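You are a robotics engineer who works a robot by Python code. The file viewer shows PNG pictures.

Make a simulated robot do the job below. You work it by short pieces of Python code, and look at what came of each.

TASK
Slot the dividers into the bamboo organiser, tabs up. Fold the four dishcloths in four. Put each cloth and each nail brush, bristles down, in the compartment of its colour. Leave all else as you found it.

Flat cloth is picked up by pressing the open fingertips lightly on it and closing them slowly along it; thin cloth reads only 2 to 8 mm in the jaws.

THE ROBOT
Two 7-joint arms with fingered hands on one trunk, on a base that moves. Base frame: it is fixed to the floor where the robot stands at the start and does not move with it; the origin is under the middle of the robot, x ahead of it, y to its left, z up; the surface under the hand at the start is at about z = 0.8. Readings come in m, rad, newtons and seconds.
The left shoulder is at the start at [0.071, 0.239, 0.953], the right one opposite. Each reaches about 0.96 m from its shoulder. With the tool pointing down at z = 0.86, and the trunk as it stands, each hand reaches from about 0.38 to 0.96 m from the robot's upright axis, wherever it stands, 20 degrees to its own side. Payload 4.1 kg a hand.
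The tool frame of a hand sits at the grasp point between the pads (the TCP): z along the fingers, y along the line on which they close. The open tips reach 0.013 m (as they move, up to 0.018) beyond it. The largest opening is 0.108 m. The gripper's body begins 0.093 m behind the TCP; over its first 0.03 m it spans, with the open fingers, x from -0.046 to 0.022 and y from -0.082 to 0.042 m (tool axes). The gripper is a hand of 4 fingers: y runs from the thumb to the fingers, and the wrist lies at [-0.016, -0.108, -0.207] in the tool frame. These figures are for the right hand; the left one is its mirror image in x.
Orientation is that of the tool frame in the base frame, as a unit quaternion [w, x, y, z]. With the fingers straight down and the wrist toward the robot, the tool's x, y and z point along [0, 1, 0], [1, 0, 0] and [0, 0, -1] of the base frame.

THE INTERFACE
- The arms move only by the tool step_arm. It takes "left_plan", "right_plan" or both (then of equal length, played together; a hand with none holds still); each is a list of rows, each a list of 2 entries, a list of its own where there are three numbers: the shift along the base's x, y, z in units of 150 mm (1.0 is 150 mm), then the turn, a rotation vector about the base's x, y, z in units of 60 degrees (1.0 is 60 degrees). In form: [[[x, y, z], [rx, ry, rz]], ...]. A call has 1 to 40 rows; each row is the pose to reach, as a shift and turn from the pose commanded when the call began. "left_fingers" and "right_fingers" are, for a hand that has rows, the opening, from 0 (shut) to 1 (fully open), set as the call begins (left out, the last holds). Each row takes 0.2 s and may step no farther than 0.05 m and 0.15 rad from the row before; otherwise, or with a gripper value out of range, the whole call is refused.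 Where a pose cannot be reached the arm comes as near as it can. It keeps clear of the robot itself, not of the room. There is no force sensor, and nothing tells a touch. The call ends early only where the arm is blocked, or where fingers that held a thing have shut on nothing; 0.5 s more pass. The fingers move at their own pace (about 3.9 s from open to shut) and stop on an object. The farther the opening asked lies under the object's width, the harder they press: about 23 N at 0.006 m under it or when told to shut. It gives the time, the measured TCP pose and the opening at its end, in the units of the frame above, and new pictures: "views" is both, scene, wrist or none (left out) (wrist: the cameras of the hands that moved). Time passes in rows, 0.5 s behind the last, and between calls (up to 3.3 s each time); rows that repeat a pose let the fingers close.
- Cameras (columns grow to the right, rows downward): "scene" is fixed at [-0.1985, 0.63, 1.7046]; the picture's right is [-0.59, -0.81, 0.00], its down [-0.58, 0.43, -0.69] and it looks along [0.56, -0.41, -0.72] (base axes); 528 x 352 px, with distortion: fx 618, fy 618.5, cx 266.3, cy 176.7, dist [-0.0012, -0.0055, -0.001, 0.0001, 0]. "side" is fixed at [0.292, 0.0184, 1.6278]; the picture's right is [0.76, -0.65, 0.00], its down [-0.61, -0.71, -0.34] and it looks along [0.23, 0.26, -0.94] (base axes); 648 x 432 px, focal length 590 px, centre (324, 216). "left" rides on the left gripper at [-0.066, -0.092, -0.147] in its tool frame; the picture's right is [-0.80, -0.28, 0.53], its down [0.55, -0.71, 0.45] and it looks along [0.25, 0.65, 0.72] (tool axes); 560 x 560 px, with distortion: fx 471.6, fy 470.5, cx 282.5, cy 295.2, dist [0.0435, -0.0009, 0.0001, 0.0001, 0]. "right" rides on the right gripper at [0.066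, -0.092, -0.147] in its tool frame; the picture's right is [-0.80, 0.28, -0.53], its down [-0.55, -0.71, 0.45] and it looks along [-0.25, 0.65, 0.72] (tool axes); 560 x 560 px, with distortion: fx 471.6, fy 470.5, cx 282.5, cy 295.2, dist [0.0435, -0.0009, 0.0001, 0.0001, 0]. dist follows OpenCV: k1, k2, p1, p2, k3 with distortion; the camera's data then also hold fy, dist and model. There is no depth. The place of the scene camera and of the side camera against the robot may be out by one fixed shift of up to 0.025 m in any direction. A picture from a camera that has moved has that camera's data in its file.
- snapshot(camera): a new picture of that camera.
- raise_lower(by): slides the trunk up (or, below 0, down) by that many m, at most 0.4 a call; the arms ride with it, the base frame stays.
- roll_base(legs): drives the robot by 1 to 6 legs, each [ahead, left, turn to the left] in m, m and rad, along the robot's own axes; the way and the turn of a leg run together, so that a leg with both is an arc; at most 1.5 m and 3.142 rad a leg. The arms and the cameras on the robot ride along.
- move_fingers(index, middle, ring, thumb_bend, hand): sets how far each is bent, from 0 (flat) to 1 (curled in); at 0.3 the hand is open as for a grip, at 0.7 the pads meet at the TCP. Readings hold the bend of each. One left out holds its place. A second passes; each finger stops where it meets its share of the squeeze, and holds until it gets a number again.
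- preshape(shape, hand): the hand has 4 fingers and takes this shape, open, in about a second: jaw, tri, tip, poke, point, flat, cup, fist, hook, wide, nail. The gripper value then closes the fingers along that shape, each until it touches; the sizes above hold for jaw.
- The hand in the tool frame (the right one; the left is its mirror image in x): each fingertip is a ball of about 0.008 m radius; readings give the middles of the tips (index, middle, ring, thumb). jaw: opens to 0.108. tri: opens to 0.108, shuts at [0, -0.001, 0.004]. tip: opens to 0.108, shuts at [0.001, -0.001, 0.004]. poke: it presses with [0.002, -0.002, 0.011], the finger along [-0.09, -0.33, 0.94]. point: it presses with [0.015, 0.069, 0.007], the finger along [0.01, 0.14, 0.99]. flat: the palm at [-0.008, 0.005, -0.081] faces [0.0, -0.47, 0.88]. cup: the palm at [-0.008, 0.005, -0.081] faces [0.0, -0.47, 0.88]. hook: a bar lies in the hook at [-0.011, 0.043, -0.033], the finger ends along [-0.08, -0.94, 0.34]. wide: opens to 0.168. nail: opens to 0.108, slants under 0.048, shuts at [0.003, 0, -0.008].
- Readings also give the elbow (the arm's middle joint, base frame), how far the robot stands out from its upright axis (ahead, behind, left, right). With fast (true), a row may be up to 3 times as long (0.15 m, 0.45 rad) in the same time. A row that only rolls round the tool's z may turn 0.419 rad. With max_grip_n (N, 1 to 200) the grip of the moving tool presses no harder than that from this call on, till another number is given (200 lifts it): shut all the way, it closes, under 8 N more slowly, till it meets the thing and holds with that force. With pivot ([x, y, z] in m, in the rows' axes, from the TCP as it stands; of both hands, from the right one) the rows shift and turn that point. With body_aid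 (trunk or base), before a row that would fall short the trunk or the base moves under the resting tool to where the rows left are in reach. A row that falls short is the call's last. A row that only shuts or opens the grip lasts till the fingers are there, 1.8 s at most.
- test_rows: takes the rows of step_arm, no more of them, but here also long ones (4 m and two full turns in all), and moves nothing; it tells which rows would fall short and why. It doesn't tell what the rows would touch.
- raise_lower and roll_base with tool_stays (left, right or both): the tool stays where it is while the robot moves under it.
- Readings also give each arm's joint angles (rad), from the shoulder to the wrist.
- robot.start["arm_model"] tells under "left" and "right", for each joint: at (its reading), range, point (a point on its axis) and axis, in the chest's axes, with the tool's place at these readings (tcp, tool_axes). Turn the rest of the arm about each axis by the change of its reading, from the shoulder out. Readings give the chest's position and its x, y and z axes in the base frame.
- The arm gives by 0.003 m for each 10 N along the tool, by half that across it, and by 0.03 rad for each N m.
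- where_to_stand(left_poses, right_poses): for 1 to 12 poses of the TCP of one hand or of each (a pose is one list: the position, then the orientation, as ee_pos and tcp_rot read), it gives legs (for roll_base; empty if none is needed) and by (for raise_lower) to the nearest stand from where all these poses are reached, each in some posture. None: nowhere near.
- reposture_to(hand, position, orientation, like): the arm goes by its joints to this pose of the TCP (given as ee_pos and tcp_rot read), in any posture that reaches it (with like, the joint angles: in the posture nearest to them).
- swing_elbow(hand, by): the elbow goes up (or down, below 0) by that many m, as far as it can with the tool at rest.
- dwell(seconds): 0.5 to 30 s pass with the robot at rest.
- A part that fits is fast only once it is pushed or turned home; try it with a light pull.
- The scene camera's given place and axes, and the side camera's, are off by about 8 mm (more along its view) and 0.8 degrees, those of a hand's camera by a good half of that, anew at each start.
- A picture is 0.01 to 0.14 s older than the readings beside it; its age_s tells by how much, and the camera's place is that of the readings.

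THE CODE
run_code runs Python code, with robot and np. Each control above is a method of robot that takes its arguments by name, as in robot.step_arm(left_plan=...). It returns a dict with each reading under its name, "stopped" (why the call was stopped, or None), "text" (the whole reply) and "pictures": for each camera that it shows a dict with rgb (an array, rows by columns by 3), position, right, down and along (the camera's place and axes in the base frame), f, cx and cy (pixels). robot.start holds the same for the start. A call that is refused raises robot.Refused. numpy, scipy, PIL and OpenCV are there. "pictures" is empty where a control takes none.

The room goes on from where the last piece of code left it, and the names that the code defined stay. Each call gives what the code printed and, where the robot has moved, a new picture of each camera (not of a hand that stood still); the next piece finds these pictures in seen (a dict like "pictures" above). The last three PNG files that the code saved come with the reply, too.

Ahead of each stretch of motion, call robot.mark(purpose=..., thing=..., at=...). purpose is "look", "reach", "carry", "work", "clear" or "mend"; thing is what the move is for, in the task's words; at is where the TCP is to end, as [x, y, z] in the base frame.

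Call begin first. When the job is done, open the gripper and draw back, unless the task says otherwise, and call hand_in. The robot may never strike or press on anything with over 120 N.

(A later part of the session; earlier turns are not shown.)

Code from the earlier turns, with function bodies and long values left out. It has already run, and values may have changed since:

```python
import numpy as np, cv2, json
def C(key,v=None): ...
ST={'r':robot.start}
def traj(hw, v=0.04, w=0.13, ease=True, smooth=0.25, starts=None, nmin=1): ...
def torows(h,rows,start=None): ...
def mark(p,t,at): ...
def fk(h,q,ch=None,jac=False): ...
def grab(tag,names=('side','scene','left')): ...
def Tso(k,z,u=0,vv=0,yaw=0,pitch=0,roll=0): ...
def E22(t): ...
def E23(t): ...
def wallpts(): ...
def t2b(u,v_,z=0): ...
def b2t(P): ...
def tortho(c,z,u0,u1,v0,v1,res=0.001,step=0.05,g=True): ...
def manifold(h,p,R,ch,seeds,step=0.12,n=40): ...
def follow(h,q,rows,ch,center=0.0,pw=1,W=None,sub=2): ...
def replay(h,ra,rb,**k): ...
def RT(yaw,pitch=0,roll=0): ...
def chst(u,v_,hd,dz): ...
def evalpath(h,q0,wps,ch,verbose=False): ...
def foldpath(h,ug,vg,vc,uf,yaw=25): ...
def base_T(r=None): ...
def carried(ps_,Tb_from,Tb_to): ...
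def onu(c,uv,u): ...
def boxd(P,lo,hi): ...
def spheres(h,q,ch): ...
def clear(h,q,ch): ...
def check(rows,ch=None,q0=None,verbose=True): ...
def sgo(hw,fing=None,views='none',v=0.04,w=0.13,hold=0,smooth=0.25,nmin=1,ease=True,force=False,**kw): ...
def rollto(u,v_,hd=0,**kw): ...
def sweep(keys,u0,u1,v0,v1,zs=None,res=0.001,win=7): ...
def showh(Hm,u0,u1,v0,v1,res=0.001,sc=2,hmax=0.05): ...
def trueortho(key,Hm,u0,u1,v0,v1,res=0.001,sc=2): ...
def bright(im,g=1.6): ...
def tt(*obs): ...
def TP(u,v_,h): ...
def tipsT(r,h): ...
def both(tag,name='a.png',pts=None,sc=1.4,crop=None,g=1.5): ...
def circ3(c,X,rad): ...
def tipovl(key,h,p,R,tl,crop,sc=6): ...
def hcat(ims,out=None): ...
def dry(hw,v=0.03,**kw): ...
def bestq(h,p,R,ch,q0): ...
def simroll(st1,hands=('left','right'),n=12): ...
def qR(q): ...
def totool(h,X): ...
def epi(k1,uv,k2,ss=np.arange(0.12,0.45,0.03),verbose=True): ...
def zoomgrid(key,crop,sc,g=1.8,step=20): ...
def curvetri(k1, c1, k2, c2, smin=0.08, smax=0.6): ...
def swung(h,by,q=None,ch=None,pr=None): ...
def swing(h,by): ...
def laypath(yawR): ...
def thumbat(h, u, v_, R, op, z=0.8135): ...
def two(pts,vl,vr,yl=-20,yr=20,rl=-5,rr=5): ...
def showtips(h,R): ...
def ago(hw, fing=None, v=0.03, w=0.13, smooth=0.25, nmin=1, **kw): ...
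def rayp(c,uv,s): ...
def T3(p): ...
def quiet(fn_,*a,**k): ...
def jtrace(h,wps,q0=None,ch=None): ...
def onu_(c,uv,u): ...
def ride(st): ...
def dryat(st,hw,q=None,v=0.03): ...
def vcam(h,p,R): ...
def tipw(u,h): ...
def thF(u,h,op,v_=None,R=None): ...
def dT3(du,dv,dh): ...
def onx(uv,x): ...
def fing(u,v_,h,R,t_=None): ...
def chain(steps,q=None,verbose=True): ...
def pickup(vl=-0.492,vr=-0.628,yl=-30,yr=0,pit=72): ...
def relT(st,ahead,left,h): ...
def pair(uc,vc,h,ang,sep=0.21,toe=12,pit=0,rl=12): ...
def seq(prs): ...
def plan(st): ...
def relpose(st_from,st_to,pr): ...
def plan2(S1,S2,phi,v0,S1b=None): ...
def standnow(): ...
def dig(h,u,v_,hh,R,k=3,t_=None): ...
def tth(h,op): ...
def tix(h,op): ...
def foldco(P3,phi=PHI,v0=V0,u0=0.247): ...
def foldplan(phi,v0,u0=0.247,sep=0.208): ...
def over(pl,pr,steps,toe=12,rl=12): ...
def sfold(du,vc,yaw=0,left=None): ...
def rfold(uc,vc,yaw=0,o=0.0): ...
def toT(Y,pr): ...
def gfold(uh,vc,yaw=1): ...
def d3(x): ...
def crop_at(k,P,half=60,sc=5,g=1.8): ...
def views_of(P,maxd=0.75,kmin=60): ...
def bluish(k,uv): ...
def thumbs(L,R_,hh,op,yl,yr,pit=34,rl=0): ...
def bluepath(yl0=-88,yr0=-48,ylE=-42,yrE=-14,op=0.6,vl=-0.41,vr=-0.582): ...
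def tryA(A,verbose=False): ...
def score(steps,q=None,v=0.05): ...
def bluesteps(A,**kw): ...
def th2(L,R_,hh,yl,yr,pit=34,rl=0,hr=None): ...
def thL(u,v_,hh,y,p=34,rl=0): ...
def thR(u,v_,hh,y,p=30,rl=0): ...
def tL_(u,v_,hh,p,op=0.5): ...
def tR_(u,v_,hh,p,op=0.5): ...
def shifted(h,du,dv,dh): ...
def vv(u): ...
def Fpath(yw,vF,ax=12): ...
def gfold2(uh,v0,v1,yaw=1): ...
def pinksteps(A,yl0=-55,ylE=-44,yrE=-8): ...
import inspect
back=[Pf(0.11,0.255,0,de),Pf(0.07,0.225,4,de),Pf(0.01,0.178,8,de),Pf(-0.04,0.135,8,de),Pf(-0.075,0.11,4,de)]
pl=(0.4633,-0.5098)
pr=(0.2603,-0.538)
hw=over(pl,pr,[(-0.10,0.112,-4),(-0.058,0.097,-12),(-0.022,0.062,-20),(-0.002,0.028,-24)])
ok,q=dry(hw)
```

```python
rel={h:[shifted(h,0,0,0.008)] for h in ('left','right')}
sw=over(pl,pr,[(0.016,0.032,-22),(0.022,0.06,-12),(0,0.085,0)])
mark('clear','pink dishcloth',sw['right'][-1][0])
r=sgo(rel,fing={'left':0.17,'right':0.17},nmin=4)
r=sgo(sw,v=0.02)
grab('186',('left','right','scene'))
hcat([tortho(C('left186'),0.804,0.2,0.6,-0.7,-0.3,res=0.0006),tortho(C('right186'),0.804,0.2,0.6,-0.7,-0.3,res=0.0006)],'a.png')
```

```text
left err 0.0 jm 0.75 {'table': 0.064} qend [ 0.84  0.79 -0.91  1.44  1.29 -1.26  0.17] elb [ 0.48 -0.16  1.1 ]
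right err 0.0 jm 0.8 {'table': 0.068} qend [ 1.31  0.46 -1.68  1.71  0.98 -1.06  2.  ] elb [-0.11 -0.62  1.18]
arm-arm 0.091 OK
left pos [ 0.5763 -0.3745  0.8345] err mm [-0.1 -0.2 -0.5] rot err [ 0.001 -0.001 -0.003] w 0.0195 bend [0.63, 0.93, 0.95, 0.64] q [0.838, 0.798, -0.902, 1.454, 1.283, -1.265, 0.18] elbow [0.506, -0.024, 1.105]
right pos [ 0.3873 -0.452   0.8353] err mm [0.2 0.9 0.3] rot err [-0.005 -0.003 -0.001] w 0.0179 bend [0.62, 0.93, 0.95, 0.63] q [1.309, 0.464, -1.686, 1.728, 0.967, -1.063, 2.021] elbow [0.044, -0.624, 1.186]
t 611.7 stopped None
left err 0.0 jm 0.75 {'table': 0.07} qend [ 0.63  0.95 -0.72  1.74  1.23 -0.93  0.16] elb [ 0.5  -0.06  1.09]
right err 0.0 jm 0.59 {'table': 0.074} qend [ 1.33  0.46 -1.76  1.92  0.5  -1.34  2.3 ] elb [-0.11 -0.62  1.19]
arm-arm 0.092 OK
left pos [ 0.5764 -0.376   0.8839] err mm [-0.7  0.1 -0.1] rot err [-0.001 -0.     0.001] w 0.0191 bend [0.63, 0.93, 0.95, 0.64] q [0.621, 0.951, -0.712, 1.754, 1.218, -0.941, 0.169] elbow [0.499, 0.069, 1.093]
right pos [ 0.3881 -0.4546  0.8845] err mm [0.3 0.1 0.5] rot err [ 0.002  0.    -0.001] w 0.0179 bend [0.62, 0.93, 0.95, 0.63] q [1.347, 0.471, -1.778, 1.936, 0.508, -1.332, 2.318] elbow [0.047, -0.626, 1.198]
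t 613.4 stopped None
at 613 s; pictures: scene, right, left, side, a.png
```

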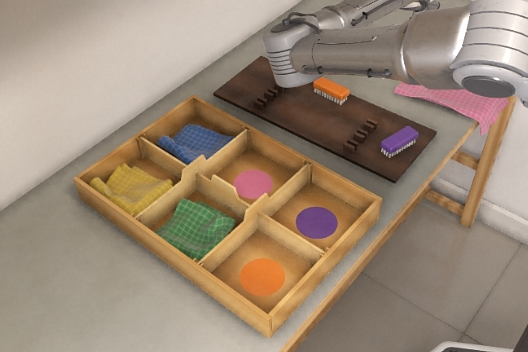

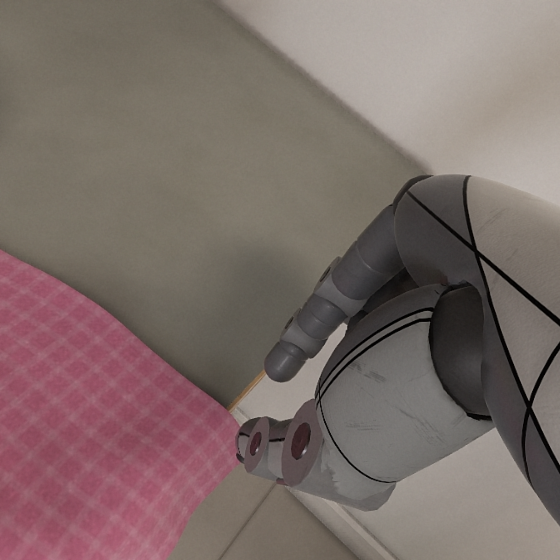

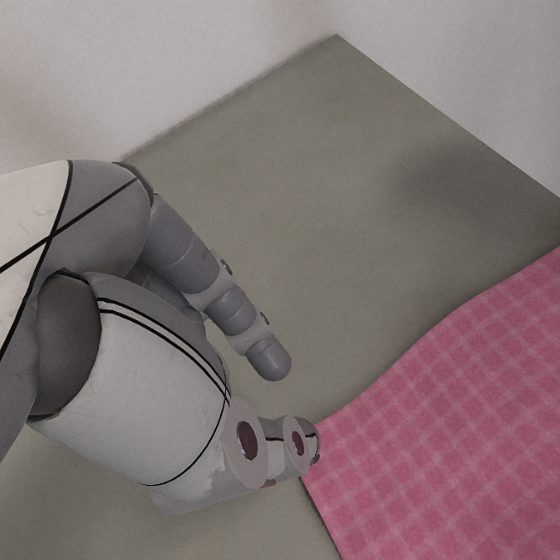

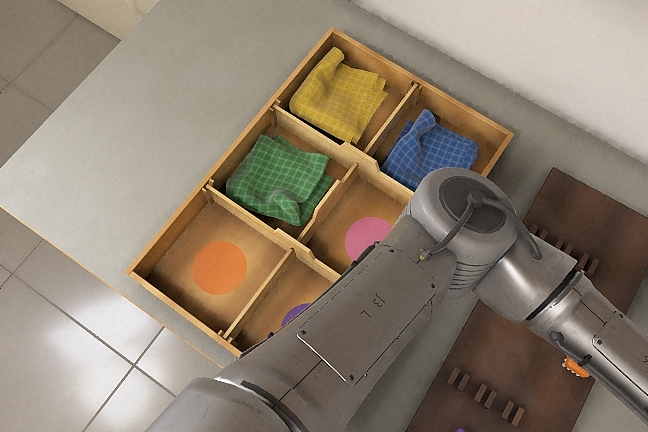

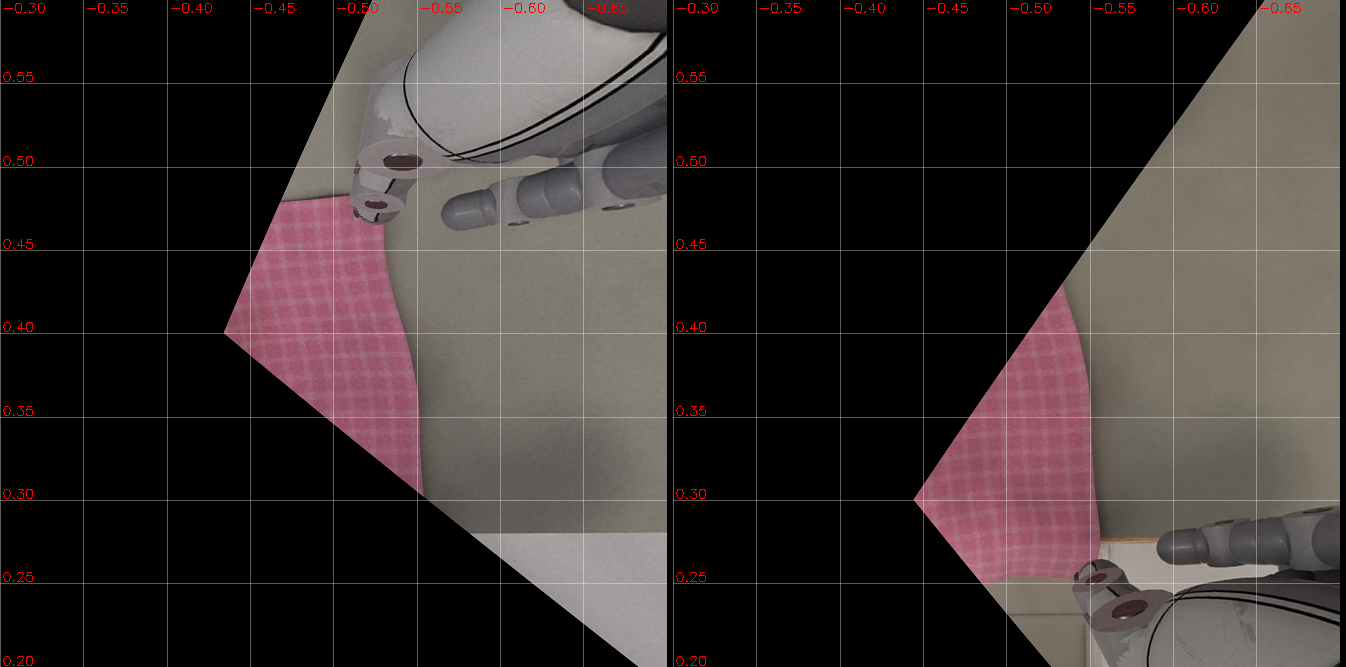

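```python
S1b=(-0.30,-0.26,-28,0.3)
now=standnow()
pL=relpose(S1b,now,(TP(0.312,-0.32,0.10),RT(-82,10,0))); pR=relpose(S1b,now,(TP(0.19,-0.475,0.08),RT(5,42,0)))
print(T3(pL[0]),T3(pR[0]))
hw={'left':[pL],'right':[pR]}
ok,q=dry(hw)
s0=np.array(now); s1=np.array([-0.30,-0.26,-28,s0[3]])
for t in np.linspace(0,1,6):
    ch,q0=ride(tuple(s0+(s1-s0)*t))
    print(round(t,1),{h:({k:round(float(x),3) for k,x in clear(h,q[h],ch).items() if x<0.08},T3(fk(h,q[h],ch)[0])) for h in ('left','right')})
```

```text
[ 0.401 -0.446  0.106] [ 0.216 -0.513  0.086]
left err 0.0 jm 0.42 {} qend [ 0.43  1.1  -0.68  2.1   1.16 -0.77 -0.07] elb [0.51 0.02 1.1 ]
right err 0.0 jm 0.43 {} qend [ 1.21  0.58 -2.13  1.91 -0.72 -1.29  2.29] elb [-0.18 -0.63  1.16]
arm-arm 0.124 OK
0.0 {'left': ({}, array([ 0.406, -0.443,  0.108])), 'right': ({}, array([ 0.221, -0.511,  0.088]))}
0.2 {'left': ({}, array([ 0.401, -0.424,  0.108])), 'right': ({}, array([ 0.225, -0.512,  0.088]))}
0.4 {'left': ({}, array([ 0.39 , -0.401,  0.108])), 'right': ({}, array([ 0.224, -0.508,  0.088]))}
0.6 {'left': ({}, array([ 0.372, -0.374,  0.108])), 'right': ({'side': 0.068}, array([ 0.219, -0.499,  0.088]))}
0.8 {'left': ({}, array([ 0.347, -0.346,  0.108])), 'right': ({'side': 0.044}, array([ 0.209, -0.487,  0.088]))}
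1.0 {'left': ({}, array([ 0.314, -0.316,  0.108])), 'right': ({'side': 0.028}, array([ 0.193, -0.471,  0.088]))}
at 613 s; pictures: none, as the robot has not moved
```

```python
mark('reach','pink dishcloth',TP(0.19,-0.475,0.08))
r=sgo(hw,fing={'right':0.5},v=0.04)
r=rollto(-0.30,-0.26,-28)
grab('187',('left','right','scene'))
hcat([zoomgrid('left187',(200,200,560,560),2,1.3),zoomgrid('right187',(0,200,360,560),2,1.3)],'a.png')
hcat([tortho(C('left187'),0.802,0.2,0.55,-0.62,-0.35,res=0.0005),tortho(C('right187'),0.802,0.2,0.55,-0.62,-0.35,res=0.0005)],'b.png')
```

```text
left err 0.0 jm 0.42 {} qend [ 0.43  1.1  -0.68  2.1   1.16 -0.77 -0.07] elb [0.51 0.02 1.1 ]
right err 0.0 jm 0.43 {} qend [ 1.21  0.58 -2.13  1.91 -0.72 -1.29  2.29] elb [-0.18 -0.63  1.16]
arm-arm 0.124 OK
left pos [ 0.501  -0.33    0.9049] err mm [-0.1 -0.1  0.4] rot err [-0.004  0.001  0.002] w 0.0191 bend [0.63, 0.93, 0.95, 0.64] q [0.422, 1.098, -0.675, 2.108, 1.143, -0.766, -0.059] elbow [0.482, 0.15, 1.102]
right pos [ 0.3386 -0.4409  0.8847] err mm [-0.1  0.9  0.2] rot err [-0.002  0.     0.004] w 0.0495 bend [0.5, 0.93, 0.95, 0.52] q [1.243, 0.571, -2.169, 1.915, -0.71, -1.311, 2.311] elbow [-0.007, -0.649, 1.164]
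t 616.0 stopped None
base [-0.3002 -0.2534  0.    ] -27.877490793721957 None [0.62, 0.29, 0.64, 0.42] L [ 0.3187 -0.3091  0.9041] R [ 0.1975 -0.464   0.8847]
at 618 s; pictures: scene, right, left, side, a.png, b.png
```

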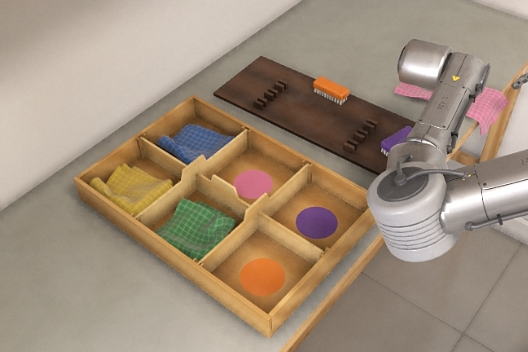

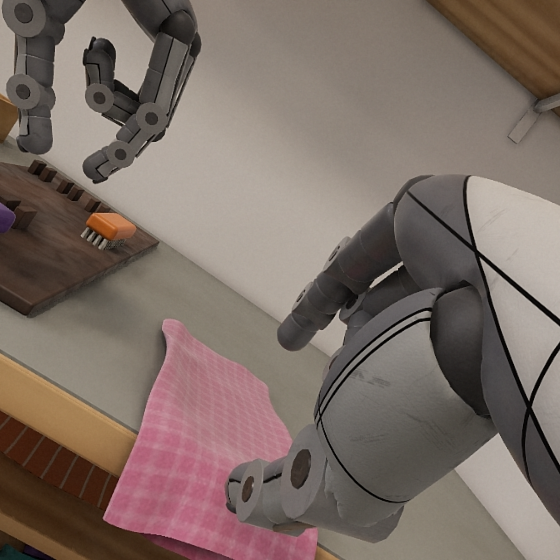

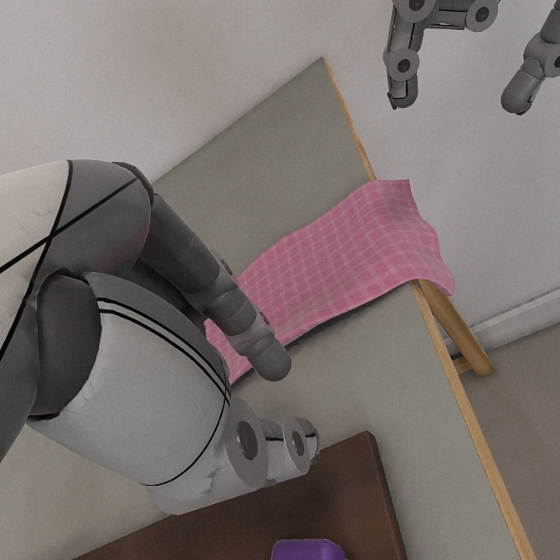

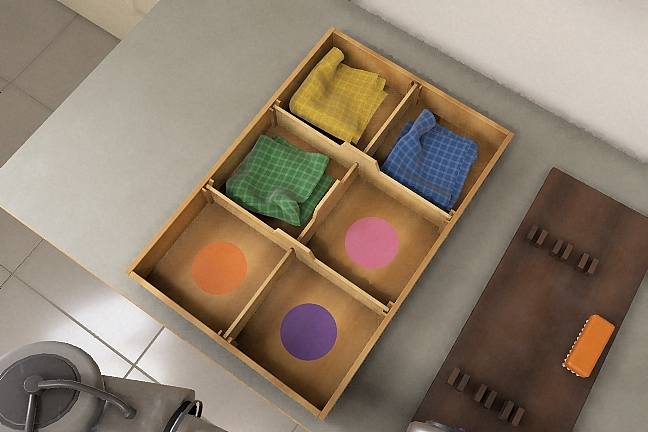

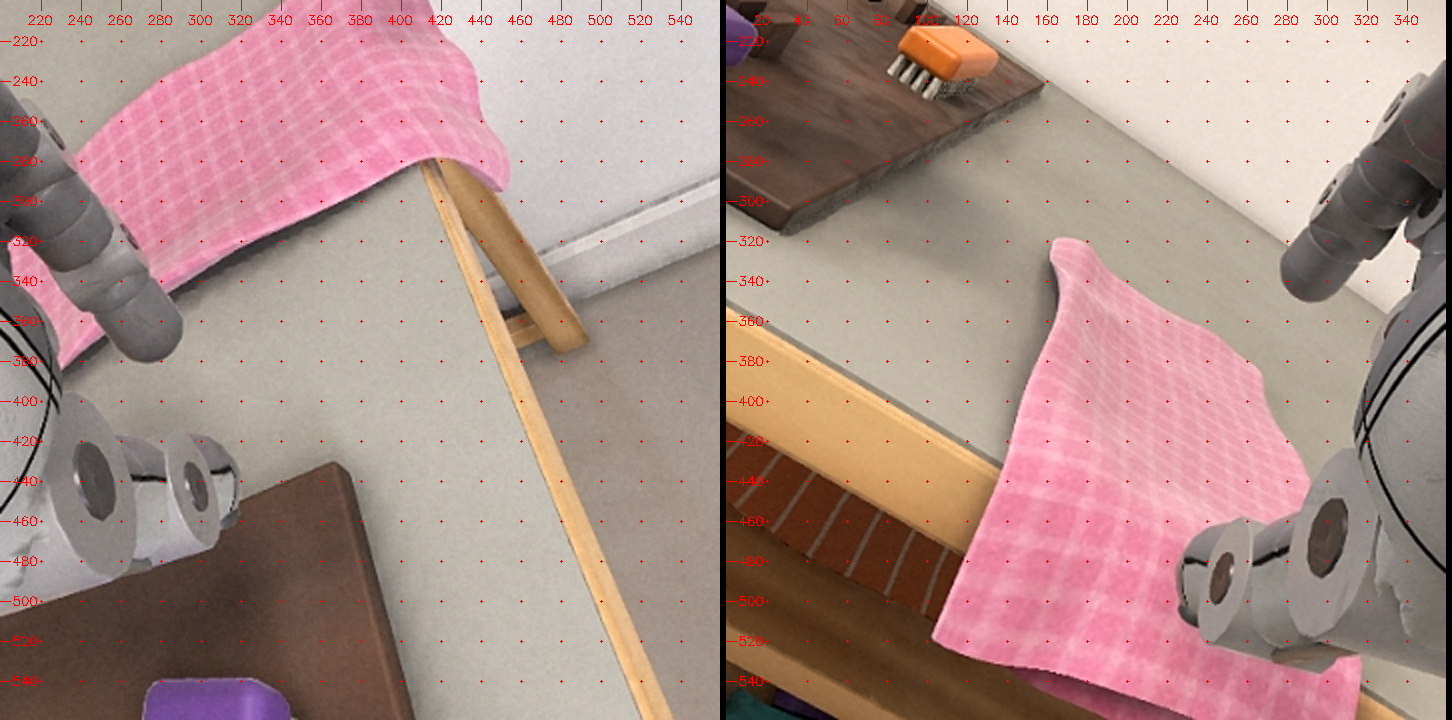

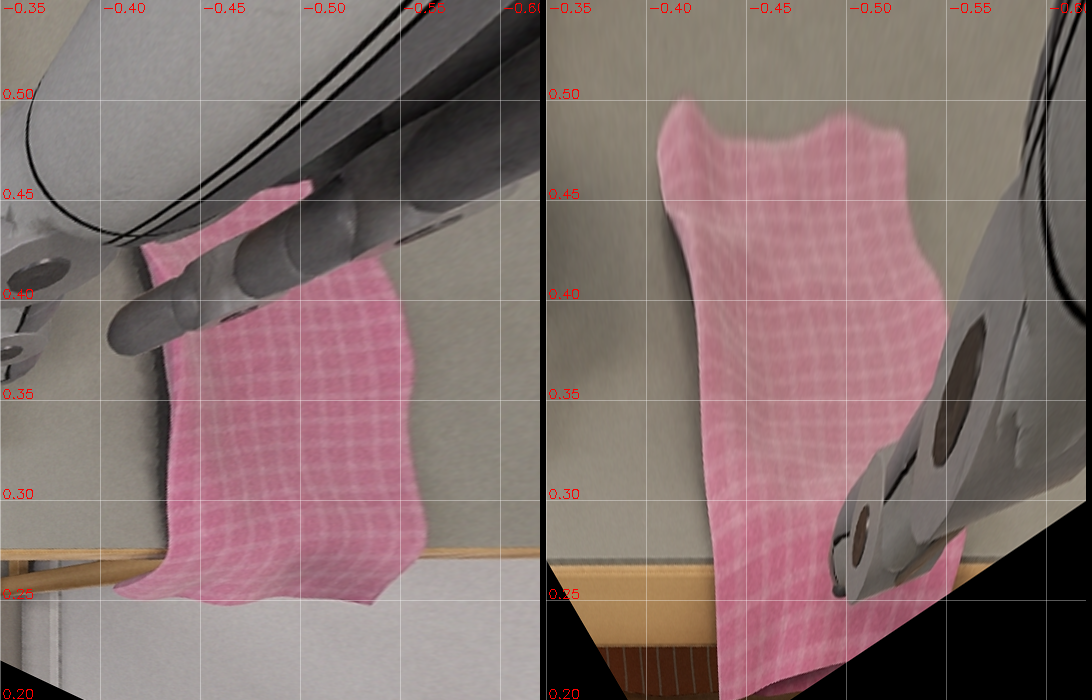

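```python
a=tt(('left187',(450,295)),('right187',(103,518)))
hemL=[(450,295),(454,283),(450,270),(440,255),(438,236),(433,228),(420,216),(413,198),(410,179)]
X=curvetri('right187',[(103,518),(120,528),(142,533),(170,537),(200,545),(230,554)],'left187',hemL,0.1,0.4)
print('lower layer'); X=curvetri('right187',[(160,545),(180,555)],'left187',hemL,0.1,0.4)
print('spine'); X=curvetri('right187',[(120,470),(138,430),(150,390)],'left187',[(450,295),(440,287),(425,280),(412,279),(390,290),(350,309),(300,335)],0.1,0.5)
hcat([zoomgrid('left187',(360,160,480,310),5,1.3,step=10),zoomgrid('right187',(90,440,330,560),4,1.3)],'a.png')
```

```text
[ 0.2597 -0.4449 -0.0416] [array([0.9, 0.7]), array([ 1.5, -0.6])]
(103, 518) [ 0.26  -0.444 -0.042] res 2.2 toolL [-0.078  0.097  0.167]
(120, 528) [ 0.253 -0.454 -0.038] res 0.1 toolL [-0.086  0.106  0.164]
(142, 533) [ 0.253 -0.465 -0.033] res 0.2 toolL [-0.088  0.117  0.162]
(170, 537) [ 0.252 -0.478 -0.027] res 0.1 toolL [-0.091  0.132  0.158]
(200, 545) [ 0.249 -0.493 -0.02 ] res 0.2 toolL [-0.096  0.147  0.154]
(230, 554) [ 0.253 -0.511 -0.019] res 0.3 toolL [-0.095  0.165  0.156]
lower layer
(160, 545) [ 0.254 -0.477 -0.035] res 0.1 toolL [-0.089  0.129  0.166]
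(180, 555) [ 0.251 -0.488 -0.032] res 0.2 toolL [-0.093  0.14   0.165]
spine
(120, 470) [ 0.263 -0.437 -0.016] res 0.2 toolL [-0.074  0.095  0.141]
(138, 430) [ 0.273 -0.433  0.003] res 0.2 toolL [-0.064  0.095  0.121]
(150, 390) [ 0.308 -0.427  0.01 ] res 0.1 toolL [-0.028  0.096  0.114]
at 618 s; pictures: a.png
```

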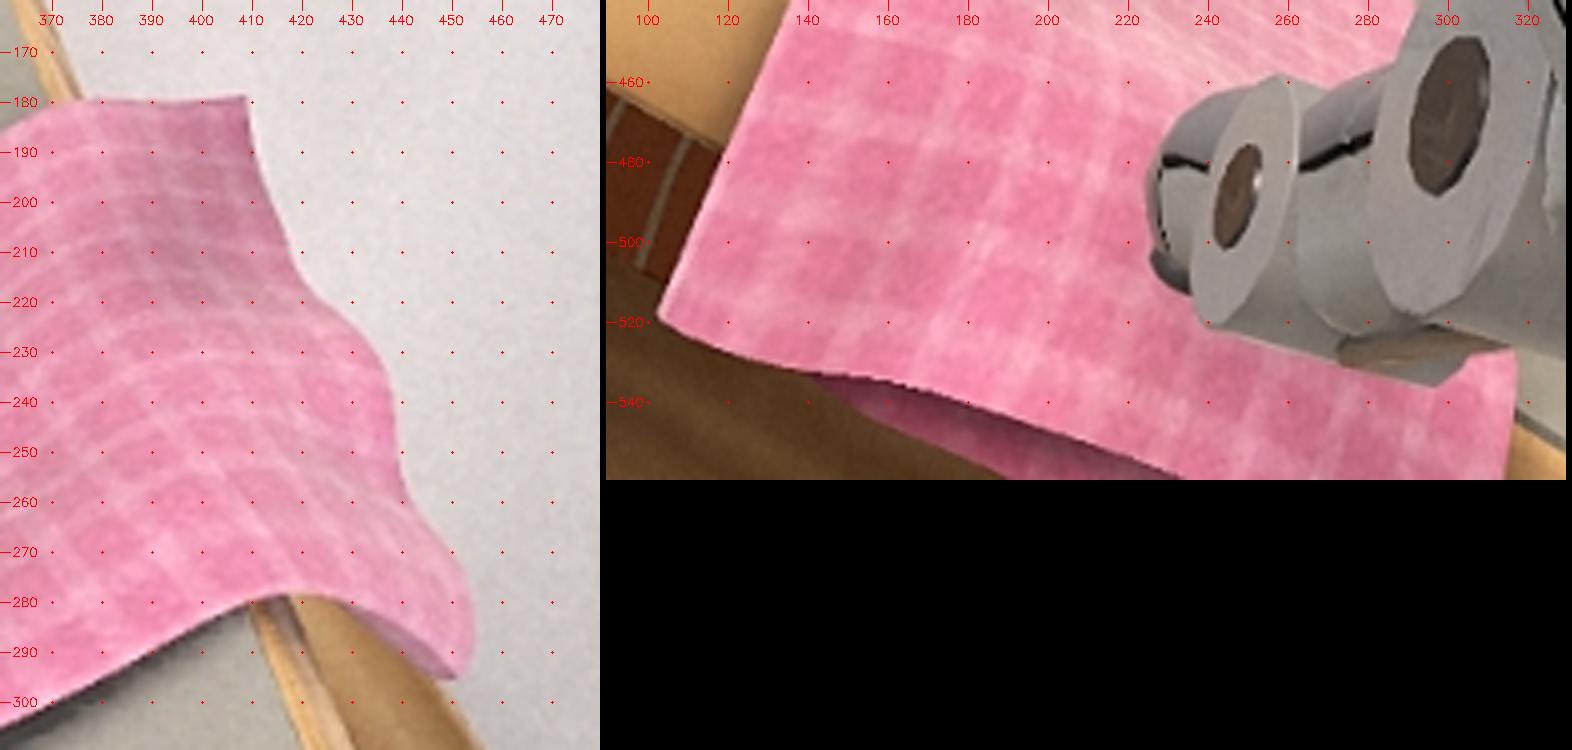

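```python
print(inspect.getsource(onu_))
for uv in [(60,385),(60,392),(60,443),(100,465)]:
    print(uv,onu_('right187',uv,0.2745) if True else None)
```

```text
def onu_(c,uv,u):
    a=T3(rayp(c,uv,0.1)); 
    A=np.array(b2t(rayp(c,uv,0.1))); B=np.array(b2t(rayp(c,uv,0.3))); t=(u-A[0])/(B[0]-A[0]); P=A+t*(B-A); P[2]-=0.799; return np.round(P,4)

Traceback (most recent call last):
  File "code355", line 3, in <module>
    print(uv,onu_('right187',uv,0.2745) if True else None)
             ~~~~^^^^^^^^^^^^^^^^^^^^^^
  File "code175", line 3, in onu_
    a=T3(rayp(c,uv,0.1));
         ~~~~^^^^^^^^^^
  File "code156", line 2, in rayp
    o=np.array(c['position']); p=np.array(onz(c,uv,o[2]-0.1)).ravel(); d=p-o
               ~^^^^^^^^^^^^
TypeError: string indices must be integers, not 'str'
at 618 s; pictures: none, as the robot has not moved
```

```python
for uv in [(60,383),(60,392),(60,443),(100,465)]:
    print(uv,onu_(C('right187'),uv,0.2745))
for u in (0.25,0.255,0.26,0.265): print(u,onu_(C('right187'),(180,555),u))
h='right'; yw=6; vF=-0.493
vv=lambda u: vF+(u-0.265)*np.tan(np.radians(yw))
th=lambda u,hh,p,op=0.7: dig(h,u,vv(u),hh,RT(yw,p,0),t_=tth(h,op))
A=[th(0.20,-0.015,54),th(0.232,-0.052,65),th(0.262,-0.054,69)+(0.02,),th(0.265,-0.04,69)+(0.012,)]
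ok,q=dry({h:A})
for x in A: print(T3(x[0]),T3(x[0]+x[1]@np.array(tix(h,0.7))))
print(robot.test_rows(right_plan=torows('right',traj({h:A},0.03)['right']))['text'])
```

```text
(60, 383) [ 0.2745 -0.3838  0.0019]
(60, 392) [ 0.2745 -0.3865 -0.0025]
(60, 443) [ 0.2745 -0.4022 -0.0277]
(100, 465) [ 0.2745 -0.4272 -0.0271]
0.25 [ 0.25   -0.4881 -0.0314]
0.255 [ 0.255  -0.4898 -0.0352]
0.26 [ 0.26   -0.4914 -0.0389]
0.265 [ 0.265  -0.493  -0.0426]
right err 0.0 jm 0.2 {'side': 0.037, 'table': 0.044} qend [ 0.94  0.32 -2.07  1.05 -1.22 -1.38  2.78] elb [-0.09 -0.69  1.03]
arm-arm 0.191 OK
[ 0.224 -0.493  0.024] [ 0.254 -0.49   0.058]
[ 0.248 -0.49  -0.009] [ 0.271 -0.488  0.03 ]
[ 0.275 -0.487 -0.01 ] [ 0.295 -0.485  0.031]
[ 0.278 -0.487  0.004] [ 0.298 -0.485  0.045]
every row is in reach
right fingertips at the last pose, as now bent (base frame): [[0.407, -0.396, 0.833], [0.349, -0.429, 0.818], [0.346, -0.448, 0.818], [0.383, -0.409, 0.77]]
at 618 s; pictures: scene, side
```

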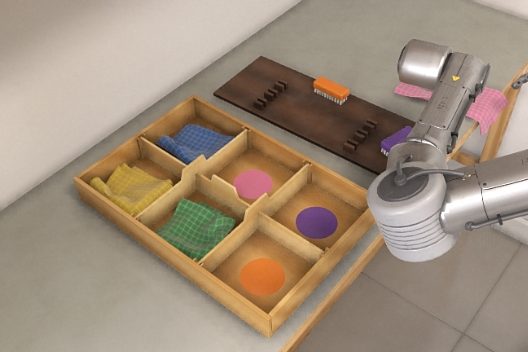

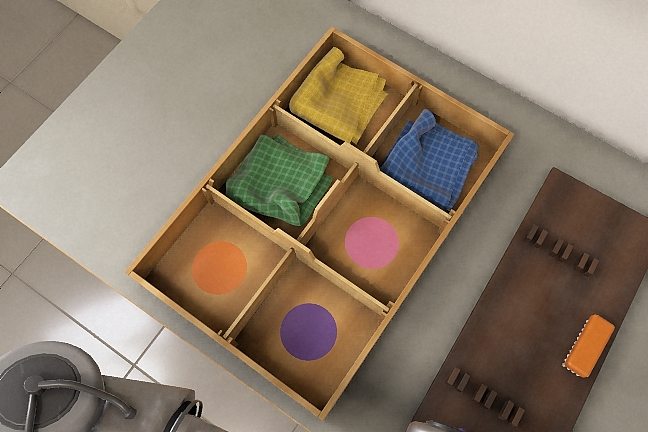

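```python
A=[th(0.20,-0.015,54),th(0.232,-0.055,65),th(0.268,-0.056,69)+(0.018,)]
mark('reach','pink dishcloth',A[-1][0])
r=sgo({h:A},fing={h:0.7},v=0.028)
grab('188',('left','right'))
hcat([zoomgrid('left188',(340,140,560,400),3,1.3),zoomgrid('right188',(60,280,360,560),3,1.5)],'a.png')
print(np.round(tipsT(ST['r'],h)-[0,0,0.799],3))
```

```text
right err 0.0 jm 0.17 {'side': 0.037, 'table': 0.035} qend [ 0.92  0.28 -2.08  0.96 -1.22 -1.38  2.83] elb [-0.09 -0.68  1.02]
arm-arm 0.19 OK
right pos [ 0.3938 -0.4011  0.7872] err mm [-1.  -1.2 -0. ] rot err [-0.001  0.001  0.005] w 0.0757 bend [0.42, 0.93, 0.95, 0.42] q [0.911, 0.297, -2.056, 0.979, -1.25, -1.365, 2.817] elbow [0.083, -0.682, 1.023]
t 619.9 stopped None
[[ 0.3   -0.485  0.028]
 [ 0.233 -0.504  0.003]
 [ 0.224 -0.521  0.003]
 [ 0.267 -0.494 -0.055]]
at 620 s; pictures: scene, right, side, a.png
```

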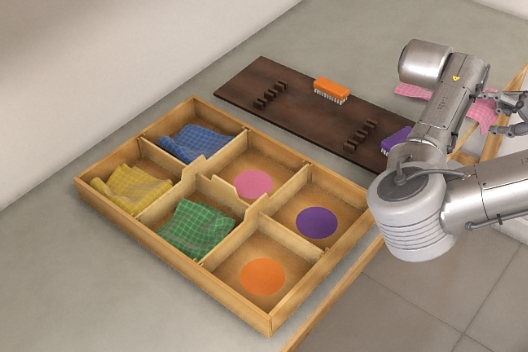

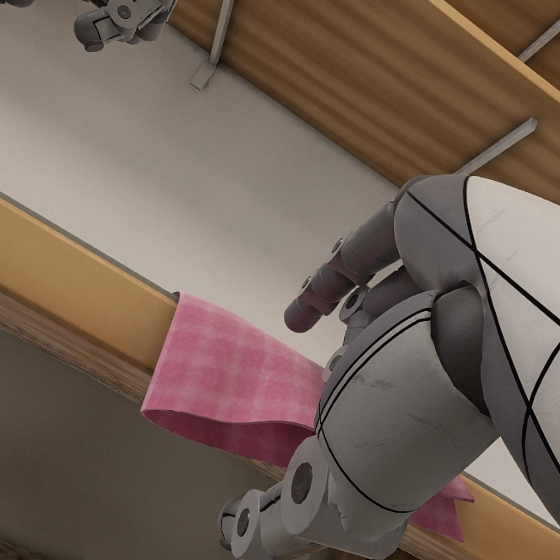

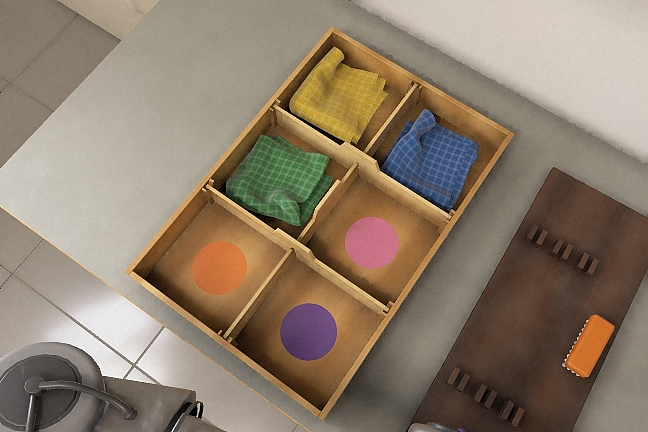

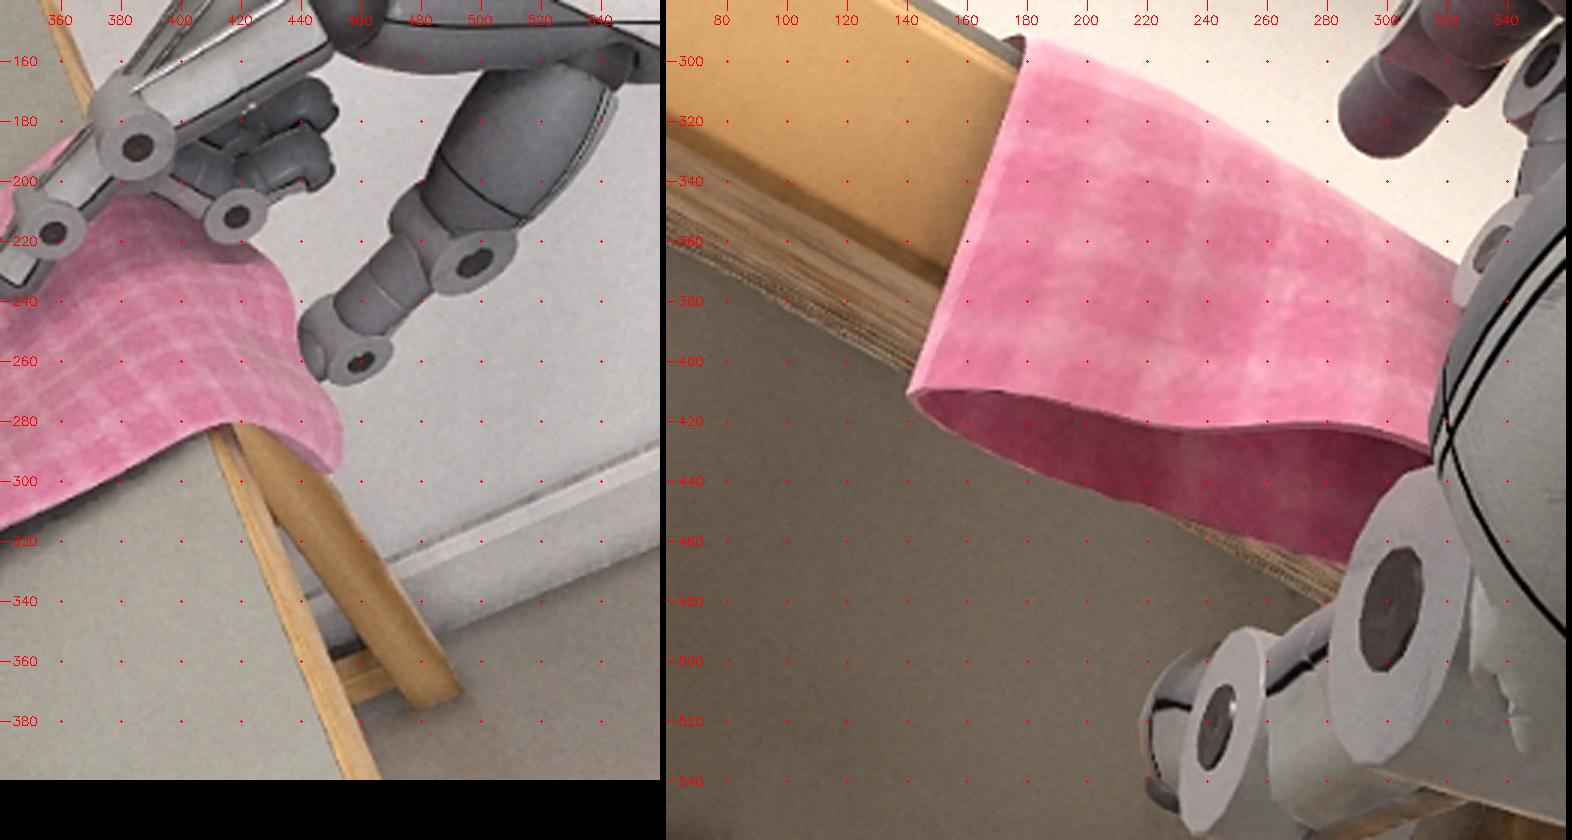

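```python
low=[(141,411),(160,425),(180,436),(210,446),(240,456),(270,464),(286,468)]
X=curvetri('right187',[(145,535),(160,545),(180,552),(192,558)],'right188',low,0.1,0.4)
up=[(141,410),(170,409),(200,416),(235,423),(275,421),(300,424),(314,429)]
X=curvetri('right187',[(120,528),(142,533),(170,537),(200,545),(230,554)],'right188',up,0.1,0.4)
```

```text
(145, 535) [ 0.262 -0.469 -0.041] res 0.1 toolL [-0.079  0.12   0.17 ]
(160, 545) [ 0.259 -0.479 -0.039] res 0.5 toolL [-0.083  0.129  0.17 ]
(180, 552) [ 0.258 -0.49  -0.036] res 0.2 toolL [-0.086  0.141  0.169]
(192, 558) [ 0.257 -0.497 -0.035] res 4.0 toolL [-0.088  0.148  0.169]
(120, 528) [ 0.251 -0.454 -0.036] res 0.3 toolL [-0.087  0.104  0.163]
(142, 533) [ 0.252 -0.465 -0.033] res 0.4 toolL [-0.088  0.116  0.162]
(170, 537) [ 0.252 -0.478 -0.027] res 0.3 toolL [-0.09   0.13   0.158]
(200, 545) [ 0.249 -0.493 -0.02 ] res 0.1 toolL [-0.095  0.146  0.154]
(230, 554) [ 0.253 -0.511 -0.019] res 39.5 toolL [-0.094  0.164  0.155]
at 620 s; pictures: none, as the robot has not moved
```

```python
B=[th(0.2685,-0.047,69),th(0.261,-0.040,69),th(0.2545,-0.031,69),th(0.253,-0.021,68),th(0.256,-0.014,66)]
mark('reach','pink dishcloth',B[-1][0])
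r=sgo({h:B},v=0.009,smooth=0.1)
grab('189',('left','right'))
hcat([zoomgrid('left189',(340,140,560,400),3,1.3),zoomgrid('right189',(60,280,360,560),3,1.5)],'a.png')
print(np.round(tipsT(ST['r'],h)-[0,0,0.799],3))
```

```text
right err 0.0 jm 0.19 {'side': 0.084, 'table': 0.036} qend [ 0.95  0.41 -1.97  1.22 -1.24 -1.29  2.67] elb [-0.1  -0.72  1.05]
arm-arm 0.202 OK
right pos [ 0.385  -0.4049  0.8283] err mm [-0.7 -1.5 -0.2] rot err [ 0.002 -0.002  0.   ] w 0.0757 bend [0.42, 0.93, 0.95, 0.42] q [0.984, 0.405, -2.039, 1.237, -1.194, -1.34, 2.681] elbow [0.094, -0.717, 1.057]
t 621.7 stopped None
[[ 0.293 -0.487  0.068]
 [ 0.224 -0.506  0.047]
 [ 0.215 -0.522  0.047]
 [ 0.255 -0.495 -0.014]]
at 622 s; pictures: scene, right, side, a.png
```

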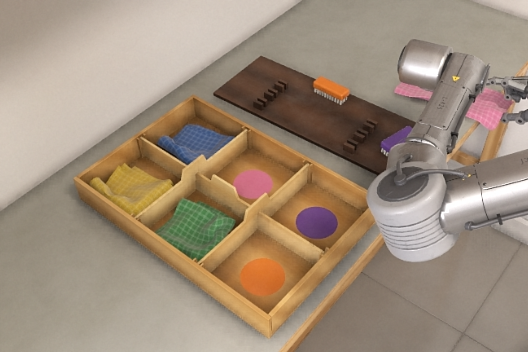

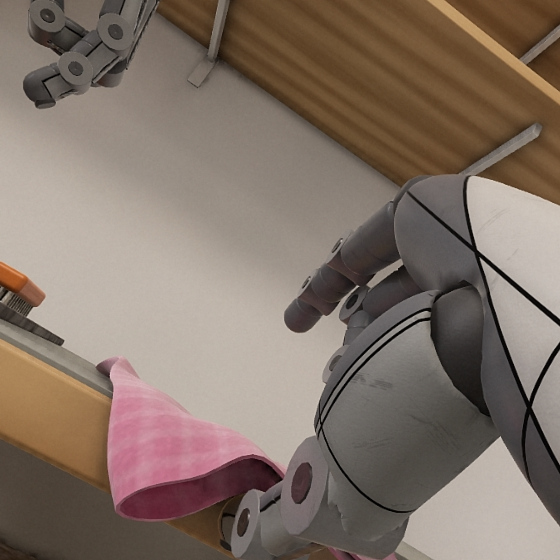

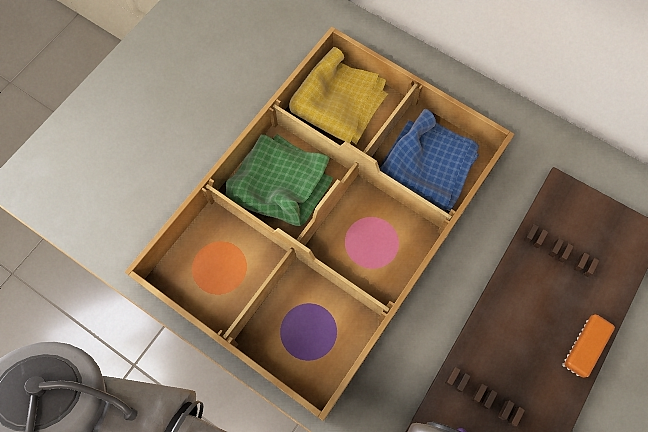

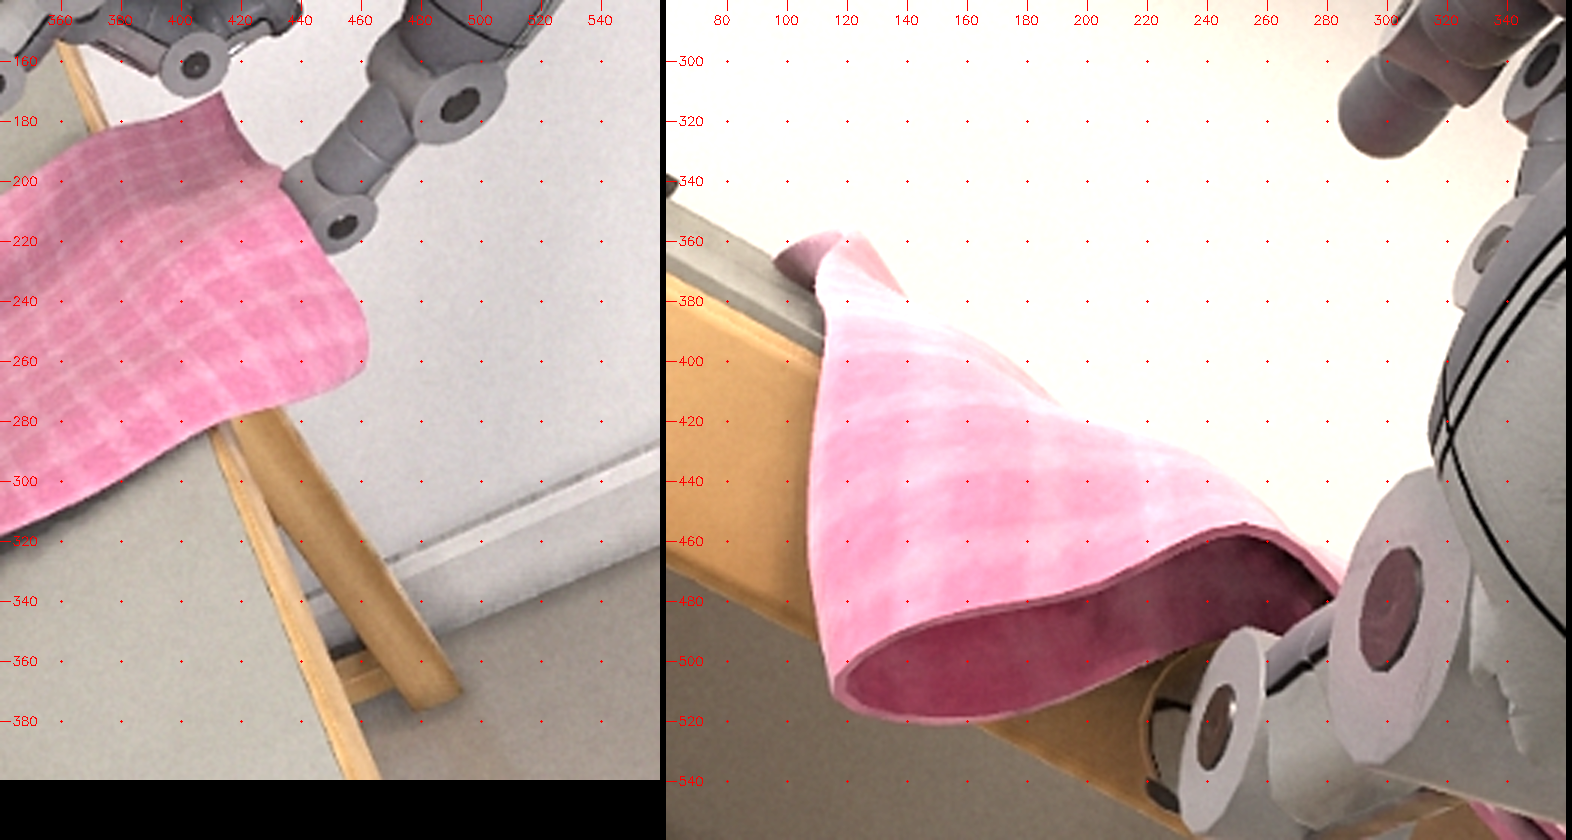

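```python
c1=[th(0.254,-0.007,45,0.12)]; c2=[th(0.2545,-0.002,41,0.02)]
mark('reach','pink dishcloth',c2[-1][0])
r=sgo({h:c1},fing={h:0.12},nmin=11,ease=False,max_grip_n=10)
r=sgo({h:c2},fing={h:0},nmin=4,hold=1,max_grip_n=10)
grab('190',('left','right'))
hcat([zoomgrid('left190',(340,140,560,400),3,1.3),zoomgrid('right190',(60,280,360,560),3,1.5)],'a.png')
print(np.round(tipsT(ST['r'],h)-[0,0,0.799],3))
```

```text
right err 0.0 jm 0.34 {'side': 0.052, 'table': 0.059} qend [ 1.01  0.51 -1.96  1.45 -0.95 -1.01  2.45] elb [-0.1  -0.75  1.08]
arm-arm 0.198 OK
right pos [ 0.3777 -0.4119  0.8052] err mm [-0.7 -1.7  0. ] rot err [-0.    -0.002 -0.002] w 0.0121 bend [0.65, 0.93, 0.95, 0.65] q [1.075, 0.499, -2.049, 1.473, -0.909, -1.073, 2.489] elbow [0.105, -0.746, 1.098]
t 624.4 stopped None
right err 0.0 jm 0.52 {'side': 0.048, 'table': 0.06} qend [ 1.07  0.52 -2.01  1.51 -0.85 -1.    2.42] elb [-0.09 -0.75  1.1 ]
arm-arm 0.195 OK
right pos [ 0.3757 -0.4129  0.8066] err mm [-0.5 -1.2  0.5] rot err [ 0.004  0.002 -0.003] w 0.0 bend [0.66, 0.95, 0.97, 0.7] q [1.1, 0.518, -2.044, 1.524, -0.836, -1.025, 2.443] elbow [0.108, -0.751, 1.108]
t 625.9 stopped None
[[ 0.268 -0.493  0.008]
 [ 0.222 -0.508  0.045]
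 [ 0.216 -0.526  0.05 ]
 [ 0.255 -0.494 -0.002]]
at 626 s; pictures: scene, right, side, a.png
```

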